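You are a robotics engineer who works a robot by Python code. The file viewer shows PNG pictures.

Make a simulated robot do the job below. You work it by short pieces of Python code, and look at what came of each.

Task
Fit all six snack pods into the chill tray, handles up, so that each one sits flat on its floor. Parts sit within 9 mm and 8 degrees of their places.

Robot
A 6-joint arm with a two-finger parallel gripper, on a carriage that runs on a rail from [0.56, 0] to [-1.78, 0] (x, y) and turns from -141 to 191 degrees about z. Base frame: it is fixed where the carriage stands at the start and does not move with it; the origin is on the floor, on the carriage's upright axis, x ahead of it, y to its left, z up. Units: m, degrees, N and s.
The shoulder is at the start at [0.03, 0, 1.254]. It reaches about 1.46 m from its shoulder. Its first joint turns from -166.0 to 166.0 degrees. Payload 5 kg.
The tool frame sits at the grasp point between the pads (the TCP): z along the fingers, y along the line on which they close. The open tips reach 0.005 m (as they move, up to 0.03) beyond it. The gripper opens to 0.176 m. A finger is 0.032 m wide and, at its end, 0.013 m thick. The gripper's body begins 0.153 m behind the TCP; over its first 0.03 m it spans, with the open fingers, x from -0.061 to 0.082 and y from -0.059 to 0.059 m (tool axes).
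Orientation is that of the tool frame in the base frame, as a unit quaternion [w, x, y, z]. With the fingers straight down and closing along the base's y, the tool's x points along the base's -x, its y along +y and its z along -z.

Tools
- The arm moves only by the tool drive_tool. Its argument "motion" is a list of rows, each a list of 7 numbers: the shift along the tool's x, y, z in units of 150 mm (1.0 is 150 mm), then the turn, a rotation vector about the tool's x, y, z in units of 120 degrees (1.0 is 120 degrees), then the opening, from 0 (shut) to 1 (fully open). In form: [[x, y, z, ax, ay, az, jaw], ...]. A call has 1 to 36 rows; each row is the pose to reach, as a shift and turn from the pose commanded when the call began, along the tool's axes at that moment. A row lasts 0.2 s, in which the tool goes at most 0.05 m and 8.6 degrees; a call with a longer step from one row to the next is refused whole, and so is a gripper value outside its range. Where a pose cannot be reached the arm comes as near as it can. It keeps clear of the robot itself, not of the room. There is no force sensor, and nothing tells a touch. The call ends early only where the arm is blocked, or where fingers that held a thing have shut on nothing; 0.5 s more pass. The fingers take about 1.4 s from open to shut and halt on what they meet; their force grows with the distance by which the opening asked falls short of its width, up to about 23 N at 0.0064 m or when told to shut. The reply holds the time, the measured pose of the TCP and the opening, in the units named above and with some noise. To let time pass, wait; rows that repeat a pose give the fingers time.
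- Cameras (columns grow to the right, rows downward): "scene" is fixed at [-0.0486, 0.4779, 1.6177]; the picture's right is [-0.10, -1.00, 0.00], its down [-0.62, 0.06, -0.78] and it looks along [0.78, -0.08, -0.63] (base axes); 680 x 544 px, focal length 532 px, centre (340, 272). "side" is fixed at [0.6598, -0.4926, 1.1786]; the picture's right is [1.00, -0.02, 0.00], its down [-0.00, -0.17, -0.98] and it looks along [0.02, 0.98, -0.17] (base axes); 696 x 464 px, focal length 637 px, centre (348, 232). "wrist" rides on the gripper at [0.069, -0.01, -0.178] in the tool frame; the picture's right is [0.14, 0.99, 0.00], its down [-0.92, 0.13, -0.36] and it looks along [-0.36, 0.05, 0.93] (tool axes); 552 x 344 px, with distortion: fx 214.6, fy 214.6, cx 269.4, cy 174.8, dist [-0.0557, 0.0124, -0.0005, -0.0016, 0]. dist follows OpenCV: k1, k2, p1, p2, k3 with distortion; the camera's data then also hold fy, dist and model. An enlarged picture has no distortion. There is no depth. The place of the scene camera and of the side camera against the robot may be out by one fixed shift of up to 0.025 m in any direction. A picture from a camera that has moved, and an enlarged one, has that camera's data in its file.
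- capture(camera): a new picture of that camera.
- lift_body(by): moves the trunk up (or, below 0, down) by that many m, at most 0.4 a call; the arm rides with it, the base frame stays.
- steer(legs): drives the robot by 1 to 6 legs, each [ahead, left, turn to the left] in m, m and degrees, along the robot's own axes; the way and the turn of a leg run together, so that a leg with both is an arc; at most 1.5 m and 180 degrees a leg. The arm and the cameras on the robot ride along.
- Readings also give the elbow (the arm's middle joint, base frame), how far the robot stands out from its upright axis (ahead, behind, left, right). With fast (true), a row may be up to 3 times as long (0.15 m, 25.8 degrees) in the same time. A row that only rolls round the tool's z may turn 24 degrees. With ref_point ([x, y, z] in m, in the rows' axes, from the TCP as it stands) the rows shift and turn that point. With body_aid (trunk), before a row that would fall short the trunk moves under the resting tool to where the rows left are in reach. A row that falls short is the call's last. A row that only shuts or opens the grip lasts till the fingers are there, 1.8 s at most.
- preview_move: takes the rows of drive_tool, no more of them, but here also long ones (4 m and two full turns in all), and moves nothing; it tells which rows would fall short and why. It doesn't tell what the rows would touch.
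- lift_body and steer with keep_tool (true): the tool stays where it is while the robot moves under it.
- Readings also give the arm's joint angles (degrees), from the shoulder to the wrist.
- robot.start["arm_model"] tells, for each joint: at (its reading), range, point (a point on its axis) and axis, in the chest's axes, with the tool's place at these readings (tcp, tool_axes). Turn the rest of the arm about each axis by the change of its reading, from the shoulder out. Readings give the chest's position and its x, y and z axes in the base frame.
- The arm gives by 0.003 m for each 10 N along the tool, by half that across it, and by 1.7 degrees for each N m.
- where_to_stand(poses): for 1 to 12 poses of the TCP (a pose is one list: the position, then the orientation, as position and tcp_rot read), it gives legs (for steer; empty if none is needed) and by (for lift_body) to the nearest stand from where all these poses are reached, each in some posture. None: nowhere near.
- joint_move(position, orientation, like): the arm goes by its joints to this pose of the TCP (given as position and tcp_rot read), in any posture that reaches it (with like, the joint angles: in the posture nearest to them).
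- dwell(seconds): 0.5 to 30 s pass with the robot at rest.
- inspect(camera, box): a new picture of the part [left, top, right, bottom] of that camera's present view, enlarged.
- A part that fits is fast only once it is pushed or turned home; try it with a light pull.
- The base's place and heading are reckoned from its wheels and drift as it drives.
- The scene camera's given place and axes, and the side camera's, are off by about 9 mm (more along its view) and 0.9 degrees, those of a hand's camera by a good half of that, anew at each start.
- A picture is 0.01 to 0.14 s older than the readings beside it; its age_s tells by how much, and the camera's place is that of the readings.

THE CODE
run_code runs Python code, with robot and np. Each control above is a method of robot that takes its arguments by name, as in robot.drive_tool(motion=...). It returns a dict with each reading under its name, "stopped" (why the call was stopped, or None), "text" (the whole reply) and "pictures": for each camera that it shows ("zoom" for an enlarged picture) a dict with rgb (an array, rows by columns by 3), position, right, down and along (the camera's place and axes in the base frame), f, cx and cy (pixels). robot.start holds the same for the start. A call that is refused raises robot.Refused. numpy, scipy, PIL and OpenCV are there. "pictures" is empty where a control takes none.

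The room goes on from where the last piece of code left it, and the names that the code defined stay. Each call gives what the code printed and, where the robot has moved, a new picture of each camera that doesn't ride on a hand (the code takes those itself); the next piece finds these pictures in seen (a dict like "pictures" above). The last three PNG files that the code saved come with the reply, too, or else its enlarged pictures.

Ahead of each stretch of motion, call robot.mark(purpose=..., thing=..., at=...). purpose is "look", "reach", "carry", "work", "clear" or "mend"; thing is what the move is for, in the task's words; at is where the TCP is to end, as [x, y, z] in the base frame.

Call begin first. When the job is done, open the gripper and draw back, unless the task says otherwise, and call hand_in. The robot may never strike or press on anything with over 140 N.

Request:
begin()

```text
The code runs in /workdir/runs/start0.
t: 0.0
position: [0.6809, -0.0672, 1.1676]
tcp_rot: [0.0, 0.001, 1.0, 0.0]
width: 0.1757
joint angles: [5.9, 24.6, 0.0, 114.3, 0.0, 41.1, -5.9]
elbow: [0.3404, -0.034, 1.8235]
trunk travel left (down, up): [-0.221, 0.129]
robot x, y, heading: [0.0018, 0.0005, 0.1]
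stands out: [0.79, 2.01, 0.411, 0.247]
chest position: [0.0008, 0.0005, 1.254]
chest axes: [[1.0, 0.0, 0.0], [0.0, 1.0, 0.0], [0.0, 0.0, 1.0]]
at 0 s; pictures: scene, side
```

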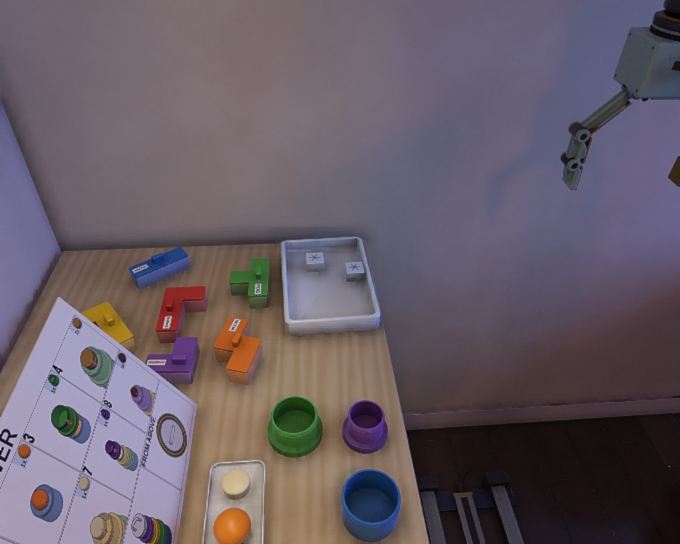

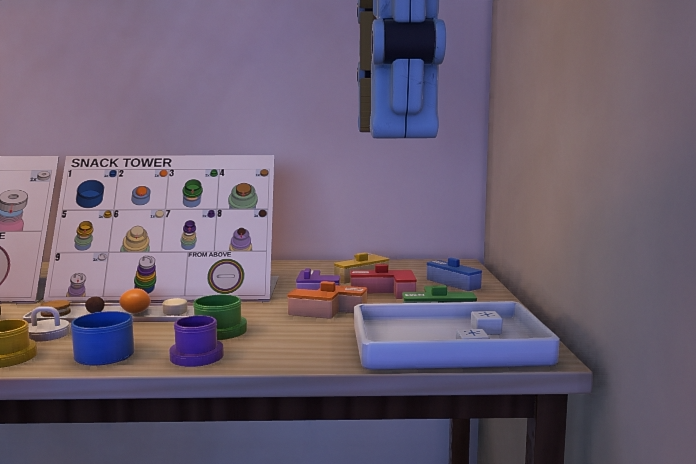

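```python
import json
from PIL import Image
s=robot.start
print({k:v for k,v in s.items() if k not in('pictures',)})
for k,p in s['pictures'].items():
    print(k,{a:b for a,b in p.items() if a!='rgb'})
z1=robot.inspect(camera='scene',box=[260,220,400,350])['pictures']['zoom']
z2=robot.inspect(camera='scene',box=[70,230,290,400])['pictures']['zoom']
z3=robot.inspect(camera='side',box=[270,230,580,390])['pictures']['zoom']
for z in (z1,z2,z3): print(z['rgb'].shape,{a:b for a,b in z.items() if a!='rgb'})
```

```text
{'stopped': None, 'text': 't: 0.0\nposition: [0.6809, -0.0672, 1.1676]\ntcp_rot: [0.0, 0.001, 1.0, 0.0]\nwidth: 0.1757\njoint angles: [5.9, 24.6, 0.0, 114.3, 0.0, 41.1, -5.9]\nelbow: [0.3404, -0.034, 1.8235]\ntrunk travel left (down, up): [-0.221, 0.129]\nrobot x, y, heading: [0.0018, 0.0005, 0.1]\nstands out: [0.79, 2.01, 0.411, 0.247]\nchest position: [0.0008, 0.0005, 1.254]\nchest axes: [[1.0, 0.0, 0.0], [0.0, 1.0, 0.0], [0.0, 0.0, 1.0]]', 't': 0.0, 'position': [0.6809, -0.0672, 1.1676], 'tcp_rot': [0.0, 0.001, 1.0, 0.0], 'width': 0.1757, 'joint angles': [5.9, 24.6, 0.0, 114.3, 0.0, 41.1, -5.9], 'elbow': [0.3404, -0.034, 1.8235], 'trunk travel left (down, up)': [-0.221, 0.129], 'robot x, y, heading': [0.0018, 0.0005, 0.1], 'stands out': [0.79, 2.01, 0.411, 0.247], 'chest position': [0.0008, 0.0005, 1.254], 'chest axes': [[1.0, 0.0, 0.0], [0.0, 1.0, 0.0], [0.0, 0.0, 1.0]], 'arm_model': {'at': [5.9, 24.63, 0.0, 114.28, -0.01, 41.09, -5.9], 'range': [[-164.0, 164.0], [-84.0, 118.0], [0.0, 0.0], [2.0, 147.0], [-164.0, 164.0], [-115.0, 115.0], [-172.0, 172.0]], 'point': [[0.03, 0.0, -0.178], [0.03, 0.0, 0.0], [0.1108, -0.0084, 0.1772], [0.34, -0.0321, 0.5718], [0.4721, -0.0457, 0.4879], [0.6813, -0.0673, 0.2468], [0.6813, -0.0673, 0.1768]], 'axis': [[0.0, 0.0, -1.0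], [0.1029, 0.9947, 0.0], [0.0, 0.0, 0.0], [0.1029, 0.9947, 0.0], [0.6538, -0.0676, -0.7536], [0.1027, 0.9947, -0.0001], [0.0001, -0.0001, -1.0]], 'slides': [False, False, False, False, False, False, False], 'tcp': [0.6813, -0.0674, -0.0862], 'tool_axes': [[-1.0, -0.0001, -0.0001], [-0.0001, 1.0, -0.0001], [0.0001, -0.0001, -1.0]]}}
scene {'position': array([-0.0486,  0.4779,  1.6177]), 'right': array([-0.0977, -0.9952,  0.    ]), 'down': array([-0.6221,  0.0611, -0.7805]), 'along': array([ 0.7768, -0.0763, -0.6251]), 'f': 532.0, 'cx': 340.0, 'cy': 272.0, 'age_s': 0.104}
wrist {'position': array([ 0.6128, -0.077 ,  1.3443]), 'right': array([-1.375e-01,  9.905e-01, -1.000e-04]), 'down': array([0.9232, 0.1281, 0.3622]), 'along': array([ 0.3588,  0.0497, -0.9321]), 'f': 214.6, 'cx': 269.4, 'cy': 174.8, 'fy': 214.6, 'dist': array([-0.0557,  0.0124, -0.0005, -0.0016,  0.    ]), 'model': 'radial', 'age_s': 0.099}
side {'position': array([ 0.6598, -0.4926,  1.1786]), 'right': array([ 0.9998, -0.0186,  0.    ]), 'down': array([-0.0033, -0.1744, -0.9847]), 'along': array([ 0.0184,  0.9845, -0.1745]), 'f': 637.4, 'cx': 348.0, 'cy': 232.0, 'age_s': 0.086}
(544, 680, 3) {'position': array([-0.0486,  0.4779,  1.6177]), 'right': array([-0.0977, -0.9952,  0.    ]), 'down': array([-0.6221,  0.0611, -0.7805]), 'along': array([ 0.7768, -0.0763, -0.6251]), 'f': 2226.2, 'cx': 381.8, 'cy': 217.6, 'age_s': 0.104}
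(544, 680, 3) {'position': array([-0.0486,  0.4779,  1.6177]), 'right': array([-0.0977, -0.9952,  0.    ]), 'down': array([-0.6221,  0.0611, -0.7805]), 'along': array([ 0.7768, -0.0763, -0.6251]), 'f': 1644.3, 'cx': 834.5, 'cy': 139.1, 'age_s': 0.104}
(464, 696, 3) {'position': array([ 0.6598, -0.4926,  1.1786]), 'right': array([ 0.9998, -0.0186,  0.    ]), 'down': array([-0.0033, -0.1744, -0.9847]), 'along': array([ 0.0184,  0.9845, -0.1745]), 'f': 1431.1, 'cx': 175.1, 'cy': 56.9, 'age_s': 0.086}
at 0 s; pictures: 002_zoom.png, 003_zoom.png, 004_zoom.png
```

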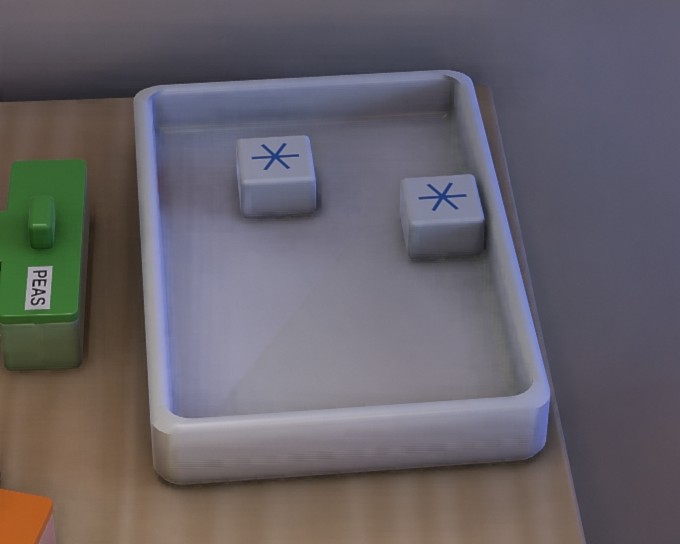

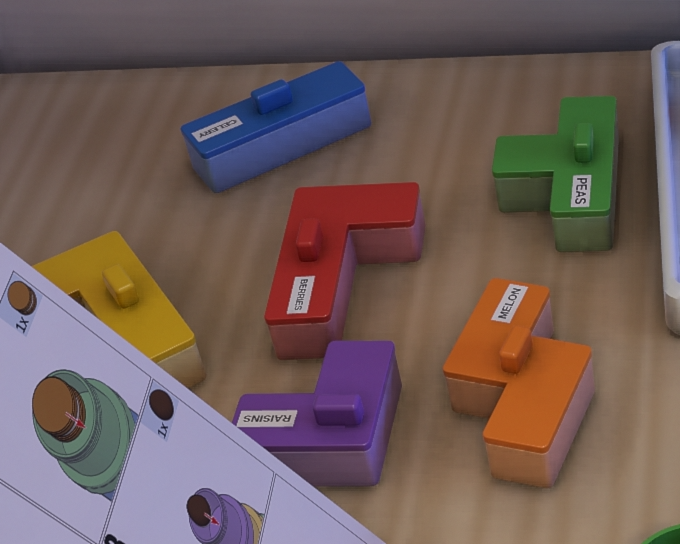

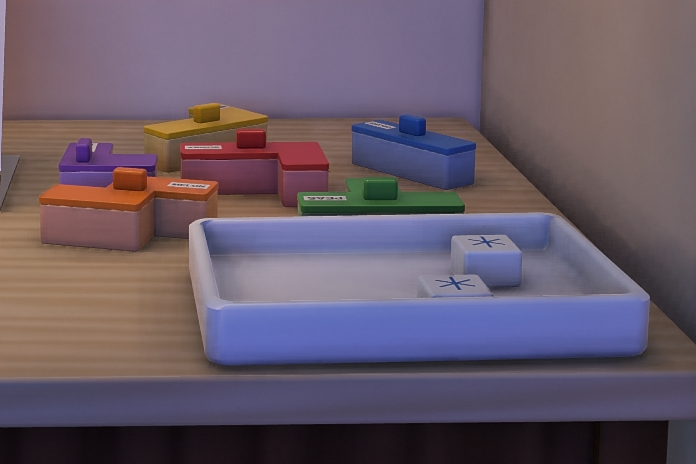

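```python
def sv(p,n,sc=1):
    im=Image.fromarray(p['rgb'] if isinstance(p,dict) else p)
    if sc!=1: im=im.resize((int(im.width*sc),int(im.height*sc)),Image.LANCZOS)
    im.save(n)
w0=robot.capture(camera='wrist')['pictures']['wrist']
sv(w0,'w0.png',2)
z4=robot.inspect(camera='side',box=[285,240,425,333])['pictures']['zoom']
z5=robot.inspect(camera='scene',box=[70,280,183,370])['pictures']['zoom']
sv(z4,'z4.png',1.5);sv(z5,'z5.png',1.5)
```

```text
at 0 s; pictures: w0.png, z4.png, z5.png
```

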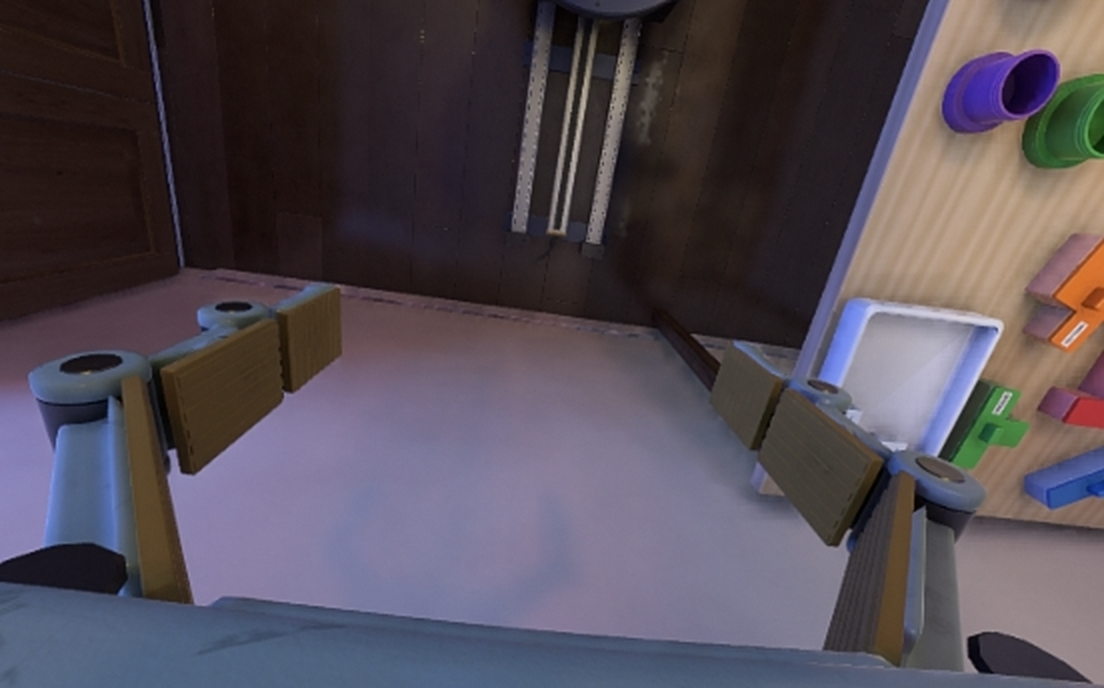

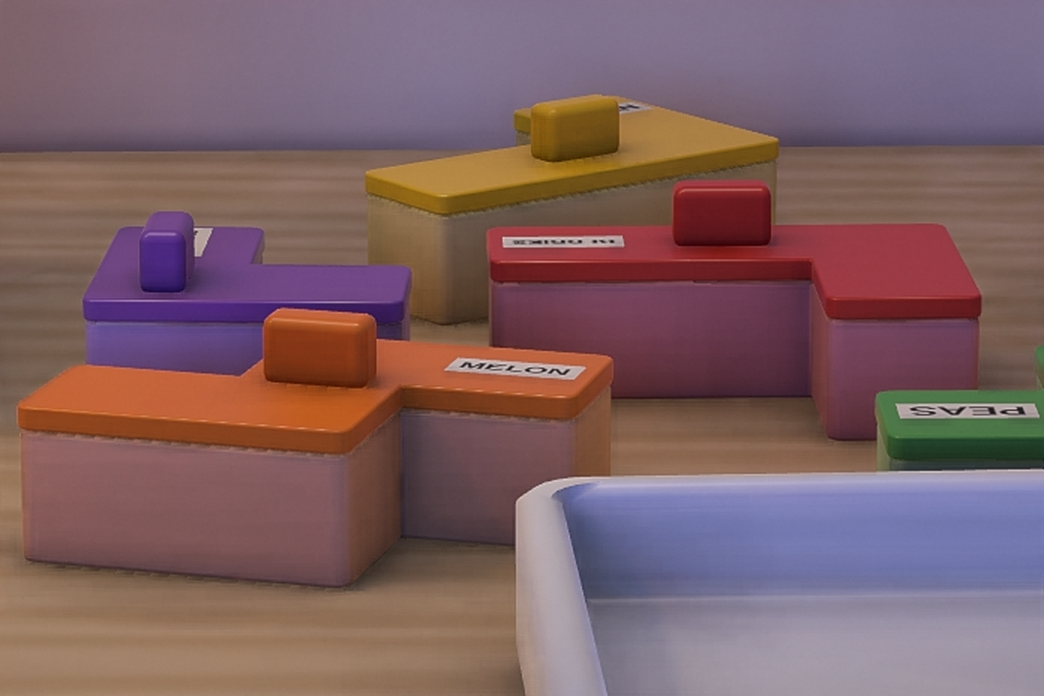

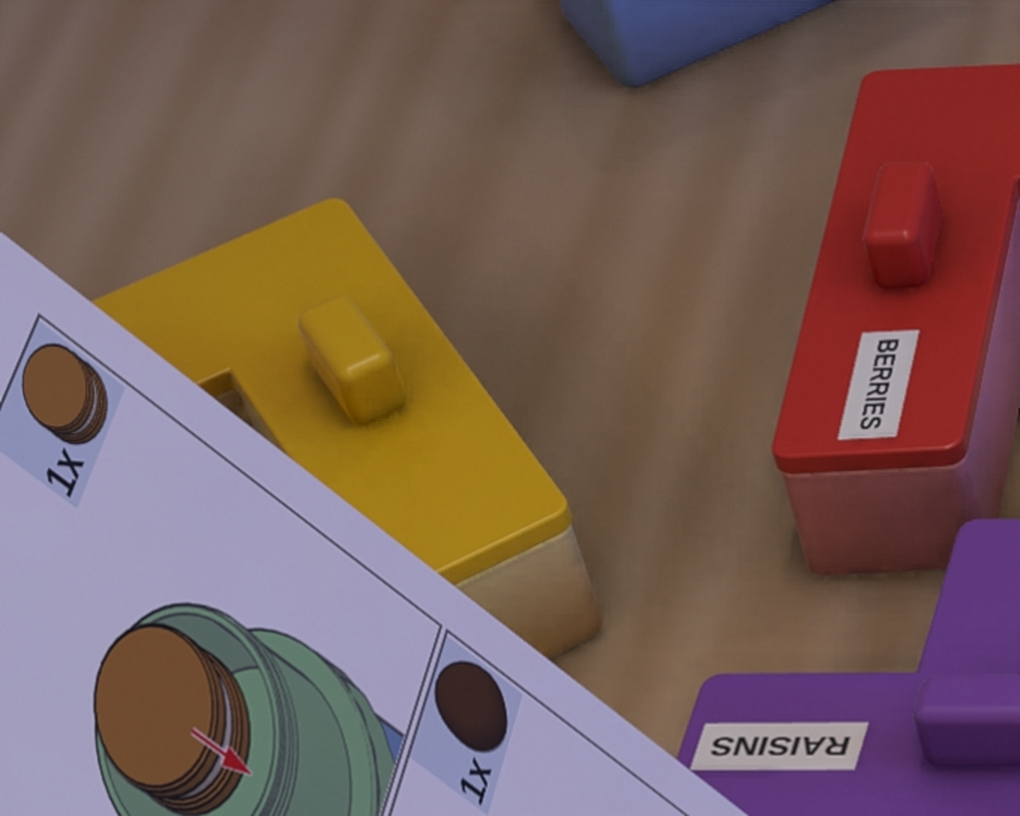

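```python
import cv2
def ray(p,u,v):
    if 'dist' in p and p.get('dist') is not None:
        K=np.array([[p['f'],0,p['cx']],[0,p.get('fy',p['f']),p['cy']],[0,0,1]])
        x,y=cv2.undistortPointsIter(np.array([[[u,v]]],float),K,np.array(p['dist']),None,None,(3,50,1e-9))[0,0]
    else: x=(u-p['cx'])/p['f'];y=(v-p['cy'])/p['f']
    d=np.array(p['along'])+x*np.array(p['right'])+y*np.array(p['down'])
    return np.array(p['position']),d/np.linalg.norm(d)
def onz(p,u,v,z):
    o,d=ray(p,u,v);return o+d*(z-o[2])/d[2]
def tri(*obs):
    A=np.zeros((3,3));b=np.zeros(3);R=[]
    for p,u,v in obs:
        o,d=ray(p,u,v);M=np.eye(3)-np.outer(d,d);A+=M;b+=M@o;R.append((o,M))
    X=np.linalg.solve(A,b)
    return X,[np.linalg.norm(M@(X-o)) for o,M in R]
def proj(p,X):
    X=np.atleast_2d(X)-np.array(p['position'])
    z=X@np.array(p['along']);x=X@np.array(p['right'])/z;y=X@np.array(p['down'])/z
    if 'dist' in p and p.get('dist') is not None:
        k1,k2,p1,p2,k3=p['dist'];r2=x*x+y*y;g=1+k1*r2+k2*r2*r2+k3*r2**3
        x,y=x*g+2*p1*x*y+p2*(r2+2*x*x),y*g+p1*(r2+2*y*y)+2*p2*x*y
    return np.stack([p['cx']+p['f']*x,p['cy']+p.get('fy',p['f'])*y],-1)
np.set_printoptions(precision=4,suppress=True,linewidth=150)
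A=[(268,321),(331,318),(349,228),(420,224),(417,183),(296,187)]
B=[(488,226),(490,262),(812,259),(826,298),(980,296),(943,224)]
for a,b in zip(A,B): print(tri((z2,*a),(z4,b[0]/1.5,b[1]/1.5)))
print('ice',tri((z1,275,157),(z3,486,241)),tri((z1,442,196),(z3,454,283)))
print('redbase',tri((z2,424,260),(z4,826/1.5,438/1.5)))
print('orbase',tri((z2,552,486),(z4,22/1.5,560/1.5)))
print('redhandle',tri((z2,308,226),(z4,722/1.5,183/1.5)))
print('tray',tri((z1,152,422),(z3,190,220)),tri((z1,550,398),(z3,208,306)),tri((z1,468,70),(z3,650,298)),tri((z1,135,90),(z3,555,213)))
def ortho(p,z,x0,x1,y0,y1,res=0.0005):
    # picture: up = +x, left = +y
    xs=np.arange(x1,x0,-res);ys=np.arange(y1,y0,-res)
    Y,X=np.meshgrid(ys,xs)
    uv=proj(p,np.stack([X.ravel(),Y.ravel(),np.full(X.size,z)],1)).reshape(*X.shape,2).astype(np.float32)
    return cv2.remap(p['rgb'],uv[...,0],uv[...,1],cv2.INTER_CUBIC)
```

```text
(array([0.6952, 0.7529, 0.8889]), [np.float64(0.011197572088071792), np.float64(0.01119757208807157)])
(array([0.6949, 0.7149, 0.8882]), [np.float64(0.011107667812934008), np.float64(0.011107667812934192)])
(array([0.7785, 0.715 , 0.8886]), [np.float64(0.010807286002042513), np.float64(0.010807286002042562)])
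(array([0.7776, 0.6689, 0.8895]), [np.float64(0.010338544293130974), np.float64(0.01033854429313112)])
(array([0.8179, 0.6746, 0.8896]), [np.float64(0.011727966068191306), np.float64(0.011727966068191367)])
(array([0.8186, 0.7547, 0.8904]), [np.float64(0.013086607725651463), np.float64(0.013086607725651341)])
ice (array([0.8944, 0.441 , 0.8928]), [np.float64(0.009370888909657206), np.float64(0.009370888909657147)]) (array([0.8544, 0.3559, 0.8919]), [np.float64(0.008749387918586154), np.float64(0.008749387918586399)])
redbase (array([0.7795, 0.6715, 0.8536]), [np.float64(0.012014224353371291), np.float64(0.012014224353371494)])
orbase (array([0.5827, 0.579 , 0.8495]), [np.float64(0.0102860809943793), np.float64(0.010286080994379278)])
redhandle (array([0.7578, 0.7342, 0.9069]), [np.float64(0.013525181057349544), np.float64(0.01352518105734949)])
tray (array([0.6971, 0.5087, 0.8899]), [np.float64(0.011662354567066453), np.float64(0.011662354567066265)]) (array([0.7004, 0.3223, 0.8894]), [np.float64(0.00832193836736492), np.float64(0.00832193836736491)]) (array([0.9671, 0.3282, 0.8916]), [np.float64(0.008902030707130805), np.float64(0.00890203070713108)]) (array([0.9629, 0.5149, 0.8918]), [np.float64(0.010557836791320026), np.float64(0.010557836791319995)])
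at 0 s; pictures: none, as the robot has not moved
```

```python
shapes={'red':[(0,1),(1,1),(2,1),(2,0)],'yellow':[(0,0),(1,0),(2,0),(2,1)],'green':[(0,0),(1,0),(2,0),(1,1)],
'orange':[(0,0),(1,0),(1,1),(2,1)],'purple':[(0,0),(1,0),(0,1)],'blue':[(0,0),(1,0),(2,0)]}
free={(i,j) for i in range(6) for j in range(4)}-{(4,2),(3,0)}
def rotc(c,k):
    for _ in range(k): c=[(-y,x) for x,y in c]
    return c
sols=[]
def solve(fr,left,acc):
    if not left: sols.append(dict(acc));return
    t=min(fr)
    for n in left:
        seen_=set()
        for k in range(4):
            c=rotc(shapes[n],k);m=min(c);c=[(x-m[0]+t[0],y-m[1]+t[1]) for x,y in c]
            if frozenset(c) in seen_: continue
            seen_.add(frozenset(c))
            if set(c)<=fr: solve(fr-set(c),[l for l in left if l!=n],acc+[(n,(k,c))])
solve(free,list(shapes),[])
for so in sols:
    g={c:n[0].upper() for n,(k,cs) in so.items() for c in cs}
    print({n:k*90 for n,(k,c) in so.items()})
    for j in range(3,-1,-1): print(' '.join(g.get((i,j),'*') for i in range(6)))
S=s['pictures']['scene'];D=s['pictures']['side']
print('wall',onz(S,420,428,0),onz(S,670,416,0),onz(w0,190/2,268/2,0),onz(w0,640/2,318/2,0))
print('card top corner',tri((S,58,297),(D,274,155)),'bottom',tri((S,197,403),(D,271,299)))
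print('table',[onz(S,u,v,.85) for u,v in[(62,251),(365,241),(428,540)]])
for n,a,b in [('blue',(271,90),(412,117)),('yellow',(119,278),(205,105)),('purple',(338,401),(85,141)),('orange',(516,341),(130,169)),('green',(584,136),(381,181))]:
    print(n,tri((z2,*a),(z3,*b))[0])
P=[[.9,.85,.93],[.72,.9,.93],[.62,.7,.93],[.72,.35,.93],[.94,.35,.93],[.9,.85,1.05],[.72,.9,1.05]]
print(robot.where_to_stand(poses=[p+[0,0,1,0] for p in P])['text'])
sv(ortho(S,.889,.5,1.05,.25,1.0,0.0007),'o.png')
```

```text
{'blue': 0, 'orange': 0, 'yellow': 180, 'green': 0, 'red': 0, 'purple': 90}
Y Y Y R R R
Y O O G * R
O O G G G P
B B B * P P
wall [1.0495 0.0838 0.    ] [ 1.011  -0.8317 -0.    ] [ 1.0057 -1.1565  0.    ] [0.9745 0.3083 0.    ]
card top corner (array([0.5404, 0.8152, 1.1155]), [np.float64(0.011264341637325335), np.float64(0.011264341637325124)]) bottom (array([0.5452, 0.666 , 0.8539]), [np.float64(0.011027734081154254), np.float64(0.011027734081154001)])
table [array([1.0525, 1.048 , 0.85  ]), array([1.0222, 0.3102, 0.85  ]), array([0.2886, 0.3195, 0.85  ])]
blue [0.9078 0.7827 0.907 ]
yellow [0.7216 0.8436 0.9057]
purple [0.6123 0.6968 0.9029]
orange [0.6512 0.5978 0.9033]
green [0.8426 0.5619 0.9036]
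legs: [[0.3753, -0.0001, 0.0]]
by: 0.0
at 0 s; pictures: scene, side, o.png
```

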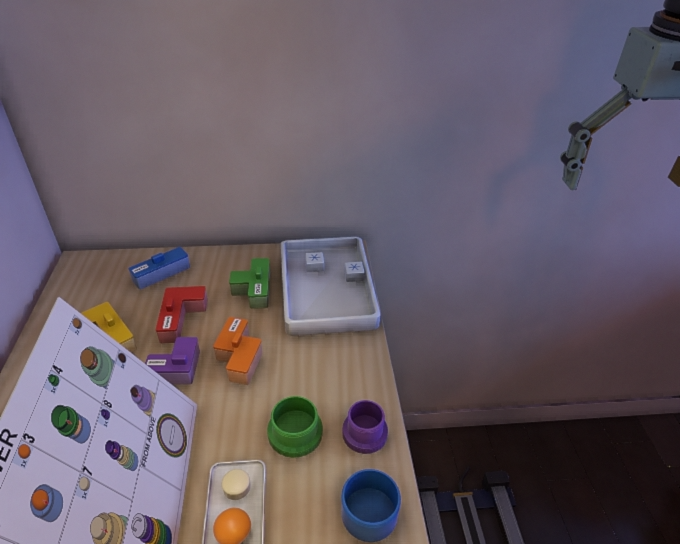

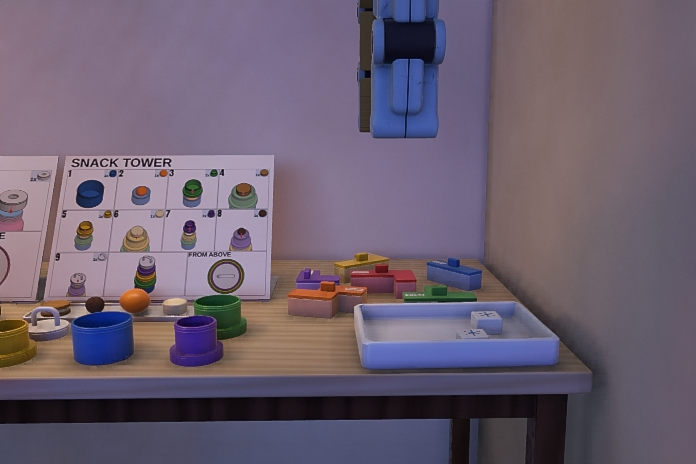

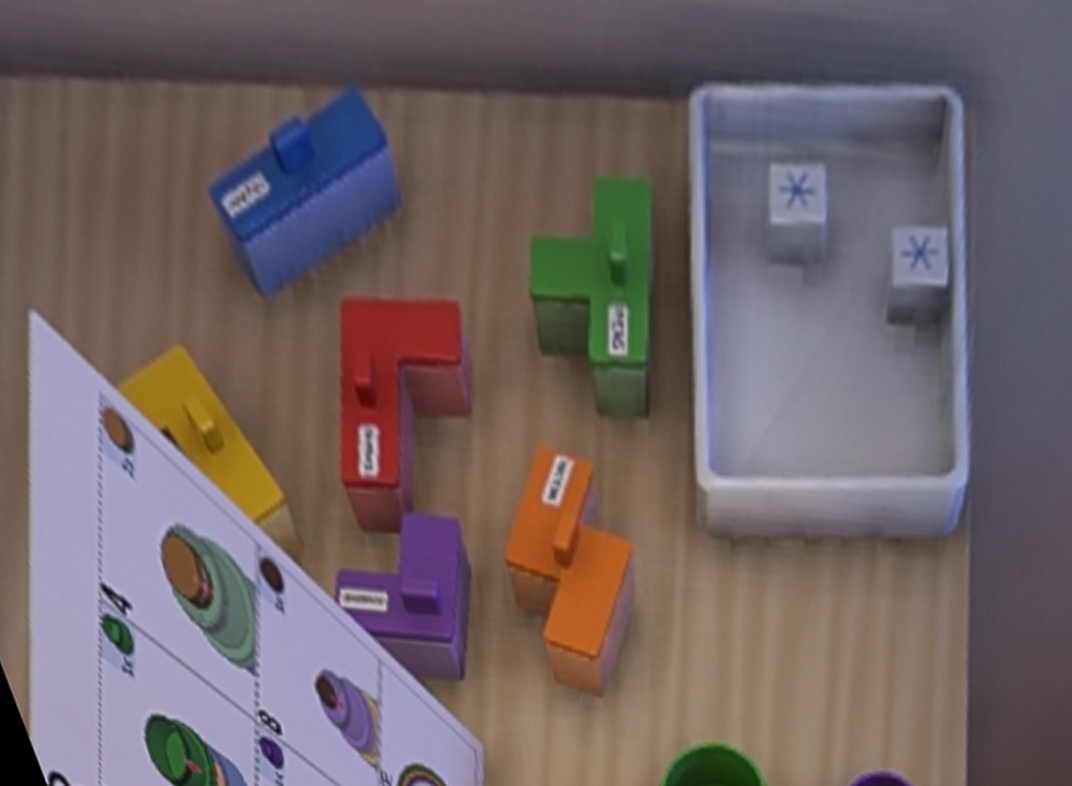

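```python
from scipy.spatial.transform import Rotation as Rot
R0=np.diag([-1.,1,-1])
def Rt(psi): return Rot.from_euler('z',psi,degrees=True).as_matrix()@R0
def quat(R): q=Rot.from_matrix(R).as_quat();return [q[3],q[0],q[1],q[2]]
def Rq(q): return Rot.from_quat([q[1],q[2],q[3],q[0]]).as_matrix()
PP=[([.92,.8,.92],-56),([.92,.8,1.02],-56),([.72,.86,.92],34),([.61,.7,.92],-90),([.77,.48,.92],180),([.93,.35,.92],0),([.77,.35,.92],0)]
print(robot.where_to_stand(poses=[p+quat(Rt(a)) for p,a in PP])['text'])
robot.mark(purpose='reach',thing='green snack pod (peas)',at=[0.843,0.562,0.92])
r=robot.steer(legs=[[0.27,0,0]],keep_tool=True)
print(r['text'],r['stopped'],r['pictures'].keys())
```

```text
legs: [[0.4503, -0.0001, 0.0]]
by: 0.0
t: 6.0
position: [0.68, -0.0649, 1.1685]
tcp_rot: [0.001, -0.002, 1.0, 0.0]
width: 0.1757
joint angles: [10.0, 7.0, 0.0, 144.6, 0.0, 28.4, -10.0]
elbow: [0.4201, -0.02, 1.8935]
trunk travel left (down, up): [-0.221, 0.129]
robot x, y, heading: [0.2674, 0.0007, 0.1]
stands out: [0.521, 2.28, 0.411, 0.247]
chest position: [0.2691, 0.0003, 1.2531]
chest axes: [[1.0, 0.003, 0.0002], [-0.003, 1.0, 0.0], [-0.0002, 0.0, 1.0]] None dict_keys([])
at 6 s; pictures: scene, side
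```

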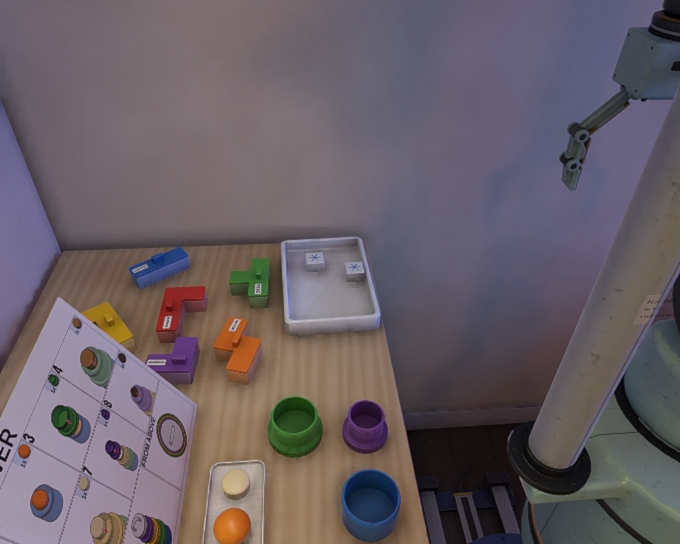

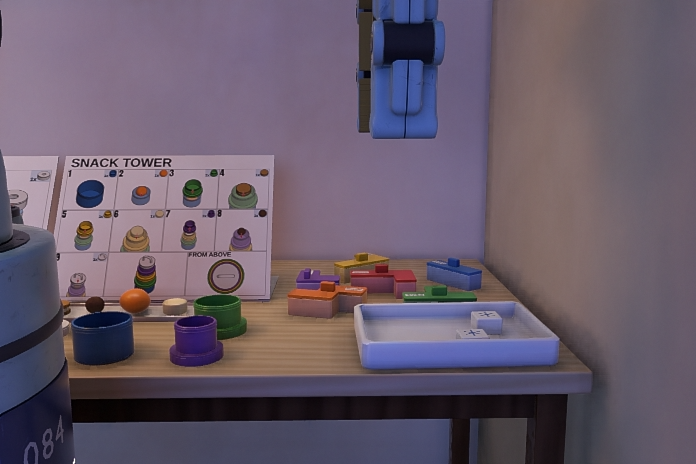

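```python
W=0.176
cur=dict(p=np.array(r['position']),R=Rq(r['tcp_rot']),w=r['width'])
def row(p,R,w,c=None):
    c=c or cur
    d=c['R'].T@(np.array(p)-c['p'])/0.15
    a=Rot.from_matrix(c['R'].T@R).as_rotvec(degrees=True)/120
    return [*map(float,d),*map(float,a),float(np.clip(w/W,0,1))]
for p,a in PP:
    o=robot.preview_move(motion=[row([.8,.4,1.05],Rt(0),.04),row([p[0],p[1],1.05],Rt(a*.99),.04),row(p,Rt(a*.99),.04)])
    print(p,a,o['text'])
```

```text
[0.92, 0.8, 0.92] -56 every row is in reach
[0.92, 0.8, 1.02] -56 every row is in reach
[0.72, 0.86, 0.92] 34 every row is in reach
[0.61, 0.7, 0.92] -90 every row is in reach
[0.77, 0.48, 0.92] 180 every row is in reach
[0.93, 0.35, 0.92] 0 every row is in reach
[0.77, 0.35, 0.92] 0 every row is in reach
at 6 s; pictures: scene, side
```

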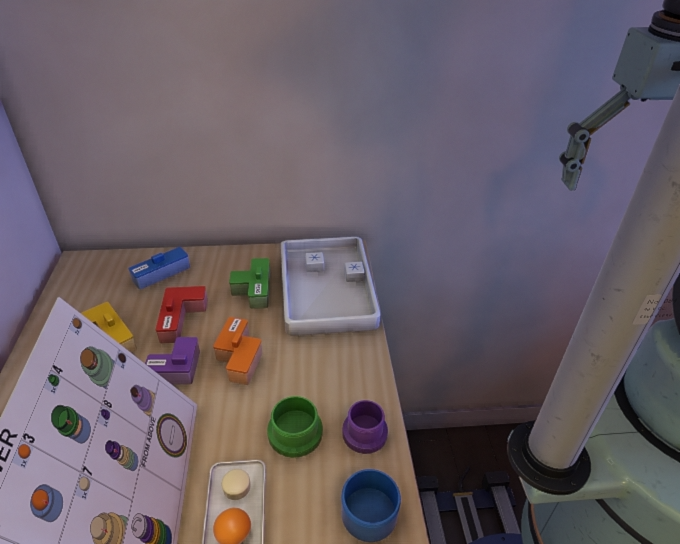

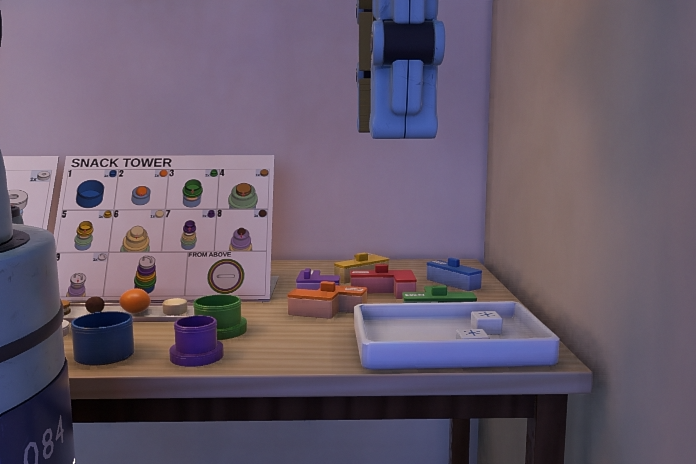

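```python
from scipy.spatial.transform import Slerp
def yaw_of(R): M=R@R0.T;return np.degrees(np.arctan2(M[1,0],M[0,0]))
cur['psi']=yaw_of(cur['R'])
def blend(pts,rad):
    pts=[np.array(p,float) for p in pts];out=[pts[0]]
    for i in range(1,len(pts)-1):
        a,b,c=pts[i-1:i+2];la=np.linalg.norm((b-a)[:3]);lc=np.linalg.norm((c-b)[:3])
        A=b+(a-b)*min(rad/la,.5);C=b+(c-b)*min(rad/lc,.5)
        for t in np.linspace(0,1,12): out.append((1-t)**2*A+2*t*(1-t)*b+t*t*C)
    out.append(pts[-1]);return np.array(out)
log=[]
def go(wps,step=0.04,astep=7.5,wstep=0.022,rad=0.04,ease=True,tail=(),dry=False,Rfix=None):
    # wps: list of (x,y,z,psi,width)
    P=blend([[*cur['p'],cur['psi'],cur['w']]]+[list(w) for w in wps],rad)
    d=np.diff(P,axis=0)
    c=np.maximum.reduce([np.linalg.norm(d[:,:3],axis=1)/step,abs(d[:,3])/astep,abs(d[:,4])/wstep])+1e-9
    c=np.r_[0,np.cumsum(c)];L=c[-1]
    n=int(np.ceil(L+(1.1 if ease and L>1 else 0)));v=np.ones(n)
    if ease and n>2: v[0]=.5;v[-1]=.4
    t=np.cumsum(v)/v.sum()*L
    Q=np.stack([np.interp(t,c,P[:,k]) for k in range(5)],1)
    Q=np.vstack([Q]+[[*Q[-1,:4],w] for w in tail])
    rows=[row(q[:3],Rt(q[3]),q[4]) for q in Q]
    if dry: print(Q);print(robot.preview_move(motion=rows)['text']);return
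    o=robot.drive_tool(motion=rows)
    q=Q[-1];cur.update(p=q[:3].copy(),R=Rt(q[3]),psi=q[3],w=q[4]);log.append(o)
    print(len(rows),'rows; t',o['t'],'stopped',o['stopped'],'pos',o['position'],'err mm',(np.array(o['position'])-q[:3])*1000,'rot err',Rot.from_matrix(Rq(o['tcp_rot'])@cur['R'].T).as_rotvec(degrees=True),'w',o['width'],o['joint angles'])
    return o
views={}
def snap(name,n=4,boxes=()):
    os_=[robot.capture(camera='wrist') for _ in range(n)]
    ps=[o['pictures']['wrist'] for o in os_]
    p=dict(ps[0]);p['rgb']=np.mean([q['rgb'] for q in ps],0).round().astype(np.uint8)
    zs=[robot.inspect(camera='wrist',box=b)['pictures']['zoom'] for b in boxes]
    for k in('position','right','down','along'):
        p[k]=np.mean([q[k] for q in ps+zs],0)
    for z in zs:
        for k in('position','right','down','along'): z[k]=p[k]
    views[name]=dict(full=p,zooms=zs,cmd=dict(cur),raw=os_)
    return p,zs
tip0=robot.inspect(camera='side',box=[345,80,461,157])['pictures']['zoom']
robot.mark(purpose='reach',thing='green snack pod (peas)',at=[0.843,0.562,0.92])
o=go([(0.795,0.40,1.04,0,W)],step=0.045)
print(o['pictures'].keys())
p,zs=snap('A');sv(p,'w.png',2)
print(views['A']['raw'][0]['text'])
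for q in views['A']['raw']: print({a:b for a,b in q['pictures']['wrist'].items() if a in('position','along','right')})
```

```text
13 rows; t 9.1 stopped None pos [0.7943, 0.3994, 1.0367] err mm [-0.7 -0.6 -3.3] rot err [-0.573   0.1146  0.1146] w 0.1757 [-38.8, 33.1, 0.0, 120.9, -0.7, 26.4, 39.5]
dict_keys([])
taken
{'position': array([0.7256, 0.3915, 1.2152]), 'right': array([-0.1405,  0.99  , -0.0074]), 'along': array([ 0.3561,  0.0436, -0.9335])}
{'position': array([0.7256, 0.3915, 1.2152]), 'right': array([-0.1405,  0.99  , -0.0074]), 'along': array([ 0.3561,  0.0436, -0.9335])}
{'position': array([0.7256, 0.3915, 1.2152]), 'right': array([-0.1405,  0.99  , -0.0074]), 'along': array([ 0.3561,  0.0436, -0.9335])}
{'position': array([0.7256, 0.3915, 1.2152]), 'right': array([-0.1405,  0.99  , -0.0074]), 'along': array([ 0.3561,  0.0436, -0.9335])}
at 9 s; pictures: scene, side, w.png
```

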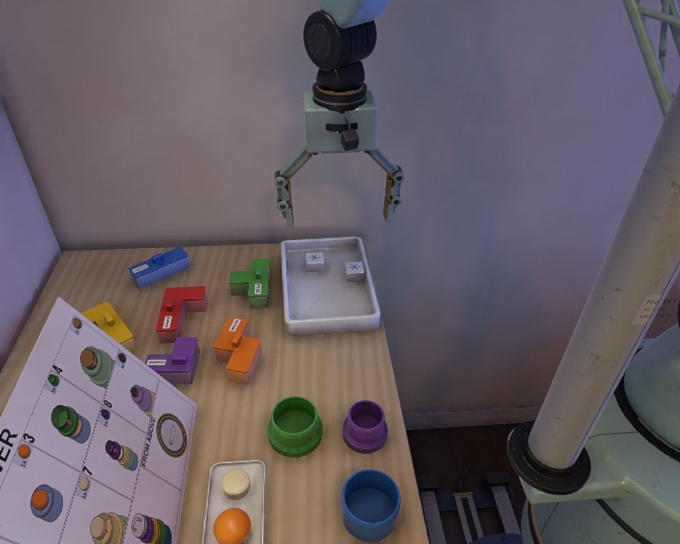

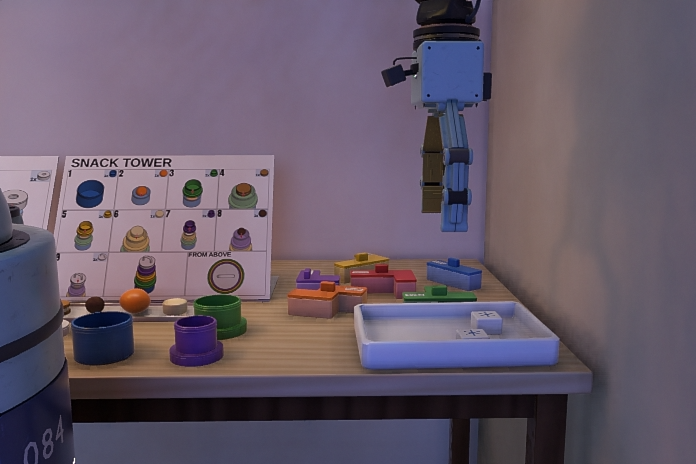

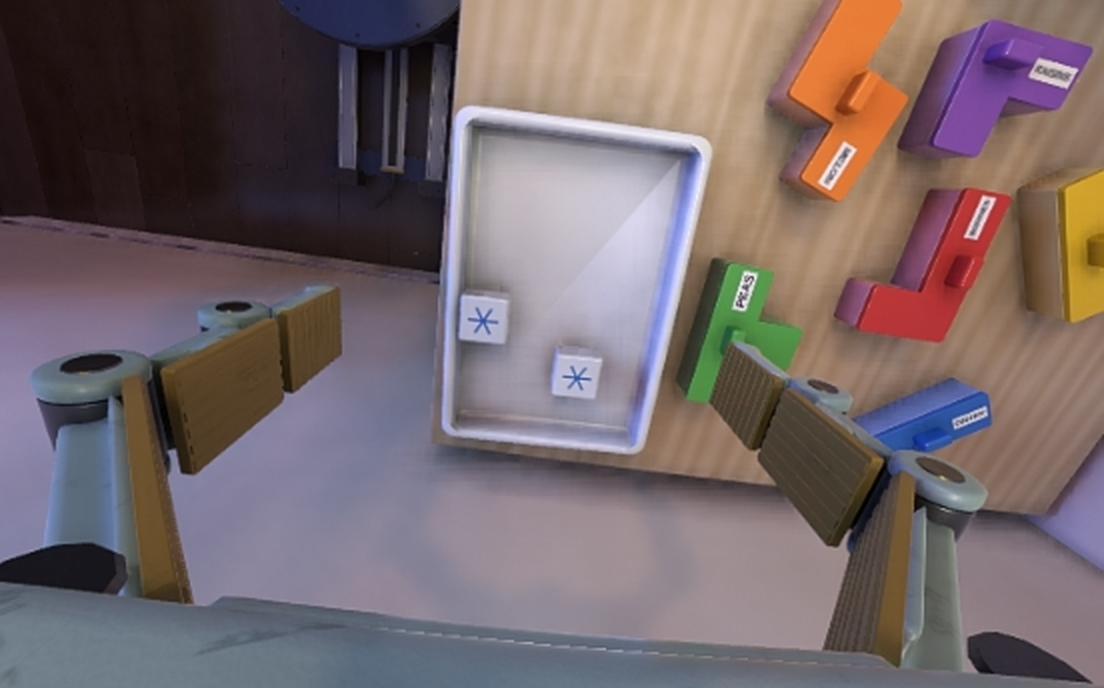

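```python
import time
def mosaic(cam,box,k=4):
    base=robot.capture(camera=cam)['pictures'][cam]
    H,Wd=base['rgb'].shape[:2];tw,th=Wd/k,H/k
    l,t,r_,b=box
    nx=max(1,int(np.ceil((r_-l-tw)/(tw*.88)))+1);ny=max(1,int(np.ceil((b-t-th)/(th*.85)))+1)
    zs=[]
    for y in np.linspace(t,max(t,b-th),ny):
        for x in np.linspace(l,max(l,r_-tw),nx):
            zs.append(robot.inspect(camera=cam,box=[int(x),int(y),int(min(Wd,x+tw)),int(min(H,y+th))])['pictures']['zoom'])
    f=base['f']*k
    ex=np.array([[-z['cx']/z['f'],-z['cy']/z['f'],(z['rgb'].shape[1]-z['cx'])/z['f'],(z['rgb'].shape[0]-z['cy'])/z['f']] for z in zs])
    x0,y0=ex[:,:2].min(0);x1,y1=ex[:,2:].max(0)
    w,h=int((x1-x0)*f),int((y1-y0)*f);cx,cy=-x0*f,-y0*f
    acc=np.zeros((h,w,3),np.float32);wt=np.zeros((h,w),np.float32)
    for z in zs:
        s_=f/z['f'];M=np.array([[s_,0,cx-s_*z['cx']],[0,s_,cy-s_*z['cy']]])
        hh,ww=z['rgb'].shape[:2]
        m=np.minimum.outer(np.minimum(np.arange(hh),np.arange(hh)[::-1]),np.minimum(np.arange(ww),np.arange(ww)[::-1])).clip(0,30).astype(np.float32)
        m=cv2.warpAffine(m,M,(w,h));acc+=cv2.warpAffine(z['rgb'].astype(np.float32),M,(w,h))*m[...,None];wt+=m
    out={k_:np.mean([z[k_] for z in zs],0) for k_ in('position','right','down','along')}
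    out.update(rgb=(acc/np.maximum(wt,1e-6)[...,None]).clip(0,255).astype(np.uint8),f=f,cx=cx,cy=cy,cam=cam,cmd=dict(cur),base=base)
    return out
t0=time.time()
M={}
M['A']=mosaic('wrist',[200,0,552,260],4)
print(time.time()-t0,M['A']['rgb'].shape,M['A']['position'])
sv(M['A'],'m.png')
sideA=robot.inspect(camera='side',box=[385,165,501,242])['pictures']['zoom'];sv(sideA,'s.png')
tipA=mosaic('wrist',[70,130,450,240],4);sv(tipA,'t.png')
```

```text
7.687286138534546 (1126, 1509, 3) [0.7256 0.3915 1.2152]
at 9 s; pictures: m.png, s.png, t.png
```

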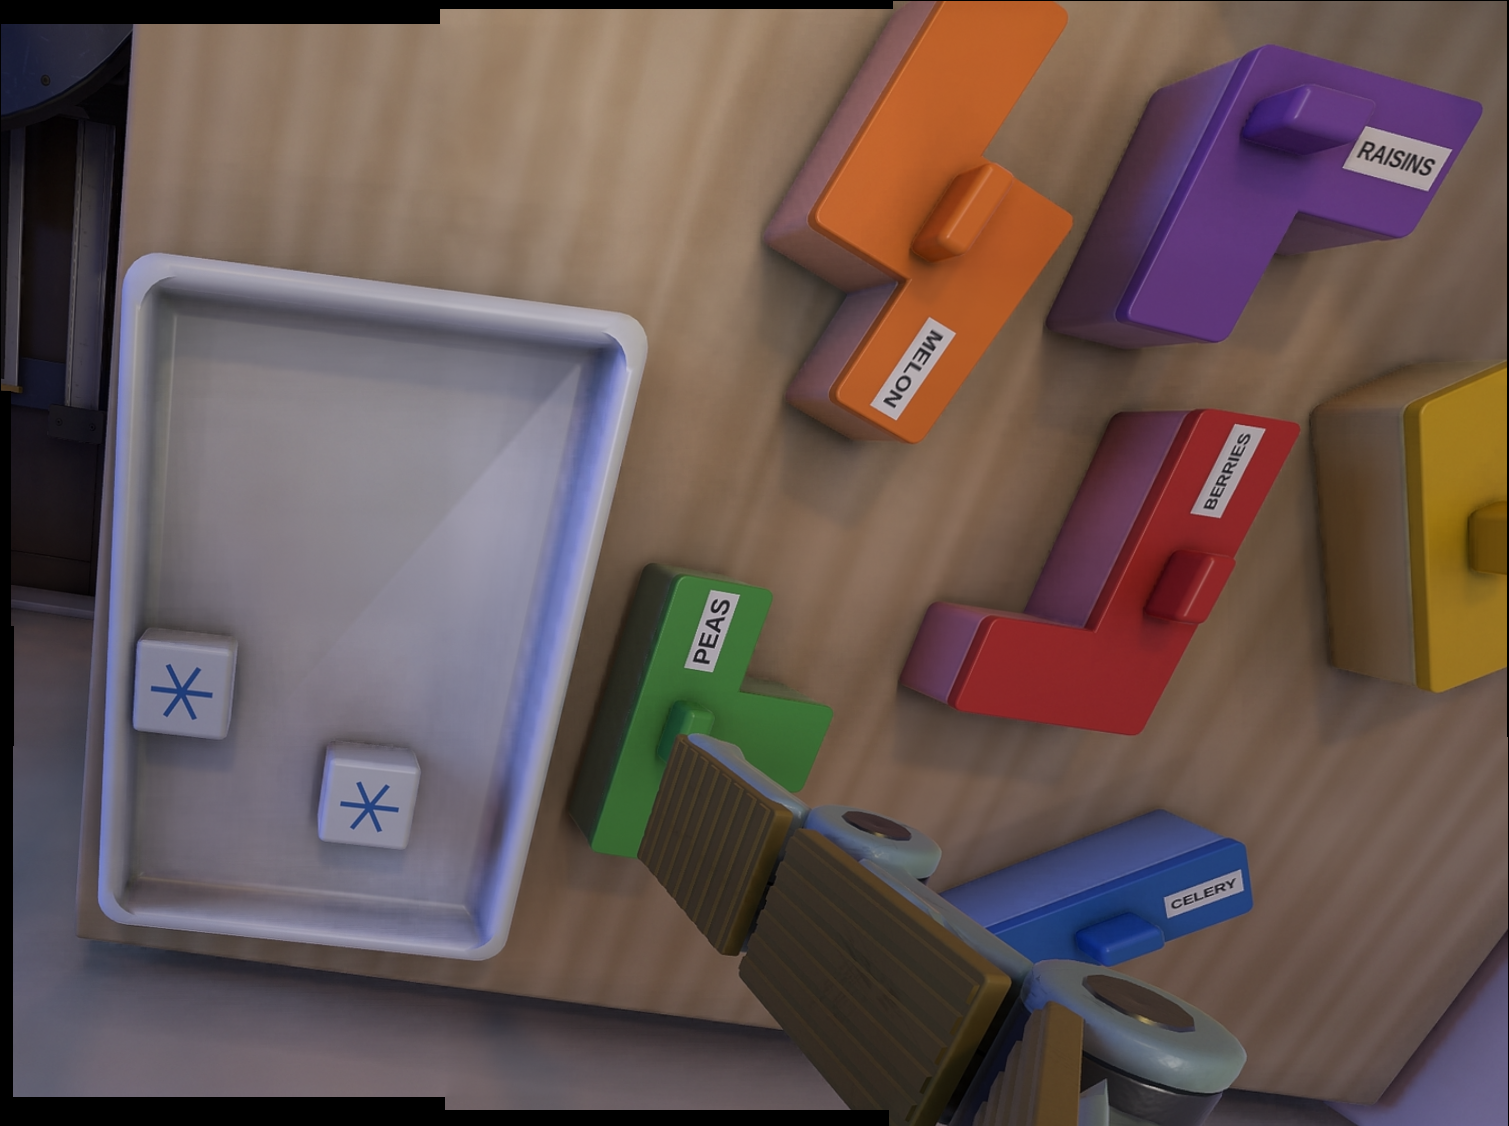

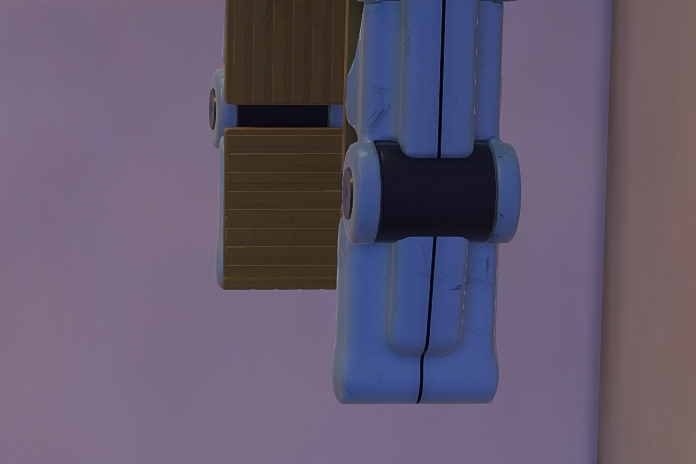

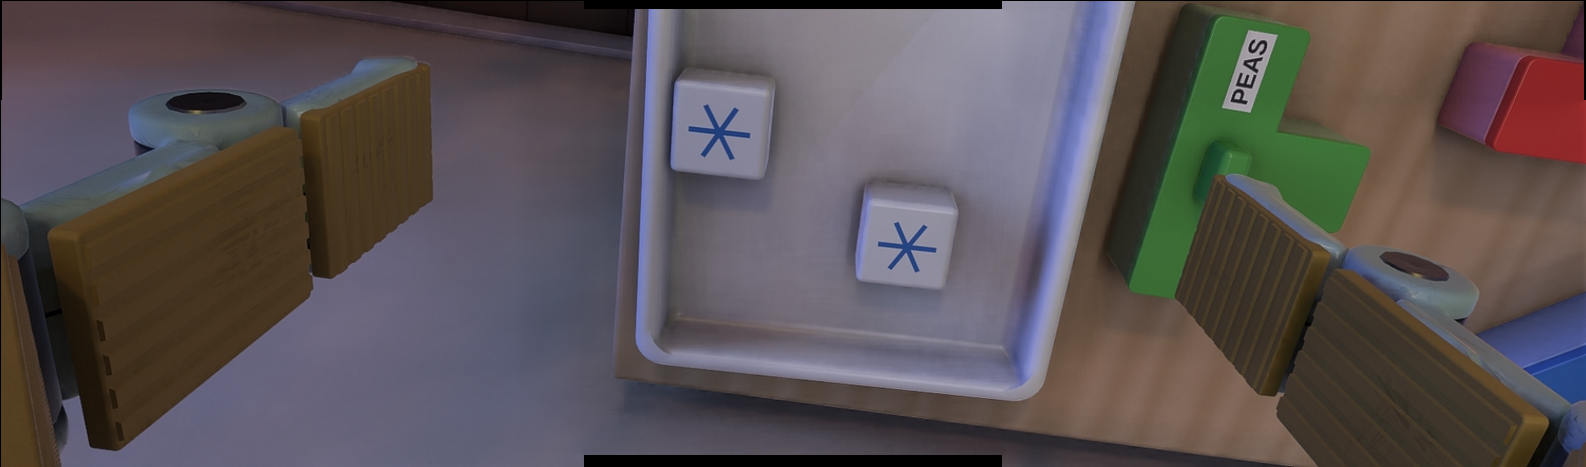

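```python
Rm=np.array([[0.1375,0.9905,0],[-0.9232,0.1281,-0.3622],[-0.3588,0.0497,0.9321]]).T
Rm=Rot.from_matrix(Rm).as_matrix();tm=-Rm[:,2]*0.191
def Rcam(p): return Rot.from_matrix(np.stack([p['right'],p['down'],p['along']],1)).as_matrix()
def toolpose(p):
    R=Rcam(p)@Rm.T;return np.array(p['position'])-R@tm,R
pA,RA=toolpose(M['A']);print(pA,Rot.from_matrix(RA@R0.T).as_rotvec(degrees=True))
for z in(.87,.88,.89):
    a=onz(M['A'],182,691,z);b=onz(M['A'],370,806,z);print(z,a,b,np.linalg.norm(a-b)/5**.5,onz(M['A'],692,725,z+.018))
# fingertips in tool frame
def totool(p):
    q=dict(p);q.update(position=tm,right=Rm[:,0],down=Rm[:,1],along=Rm[:,2]);return q
for uv in[(430,64),(433,202),(1217,175),(1175,298)]: print(onz(totool(tipA),*uv,0.005))
print(tri((w0,1075/2,334/2),(M['A'],913,369)),tri((w0,1001/2,403/2),(M['A'],712,631)))
```

```text
[0.7936 0.3998 1.0369] [-0.4479  0.1561  0.1795]
0.87 [0.8379 0.3577 0.87  ] [0.8789 0.445  0.87  ] 0.04311870527297747 [0.8169 0.5642 0.888 ]
0.88 [0.8346 0.3587 0.88  ] [0.8744 0.4434 0.88  ] 0.041869611840967685 [0.8141 0.5589 0.898 ]
0.89 [0.8314 0.3597 0.89  ] [0.87   0.4419 0.89  ] 0.040620518408957904 [0.8113 0.5536 0.908 ]
[ 0.0151 -0.0897  0.005 ]
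[-0.0175 -0.0899  0.005 ]
[0.0137 0.0867 0.005 ]
[-0.0182  0.0861  0.005 ]
(array([0.68  , 0.6079, 0.8731]), [np.float64(0.002883574198545754), np.float64(0.0028835741985456047)]) (array([0.7848, 0.5701, 0.8673]), [np.float64(0.0028353674836888894), np.float64(0.0028353674836886973)])
at 9 s; pictures: none, as the robot has not moved
```

```python
def sync(p=None):
    p=p or robot.capture(camera='wrist')['pictures']['wrist']
    a,R=toolpose(p);print('fk',a,'err mm',(a-cur['p'])*1000,'rot',Rot.from_matrix(R@cur['R'].T).as_rotvec(degrees=True));return a,R
cur.update(p=pA,R=RA,psi=yaw_of(RA))
o=go([(0.815,0.56,0.975,0,0.045)],step=0.035,wstep=0.024)
sync()
M['B']=mosaic('wrist',[70,0,530,260],4);sv(M['B'],'m.png')
sideB=robot.inspect(camera='side',box=[380,215,496,292])['pictures']['zoom'];sv(sideB,'s.png')
sync()
```

```text
7 rows; t 11.0 stopped None pos [0.82, 0.5586, 0.9783] err mm [ 5.  -1.4  3.3] rot err [ 0.3438  0.     -0.3438] w 0.0457 [-46.8, 43.8, 0.0, 105.3, 0.5, 30.7, 46.8]
fk [0.819  0.5589 0.9782] err mm [ 3.9515 -1.0723  3.1752] rot [ 0.3247  0.0425 -0.3213]
fk [0.819  0.5589 0.9782] err mm [ 3.9515 -1.0723  3.1752] rot [ 0.3247  0.0425 -0.3213]
at 11 s; pictures: scene, side, m.png, s.png
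```

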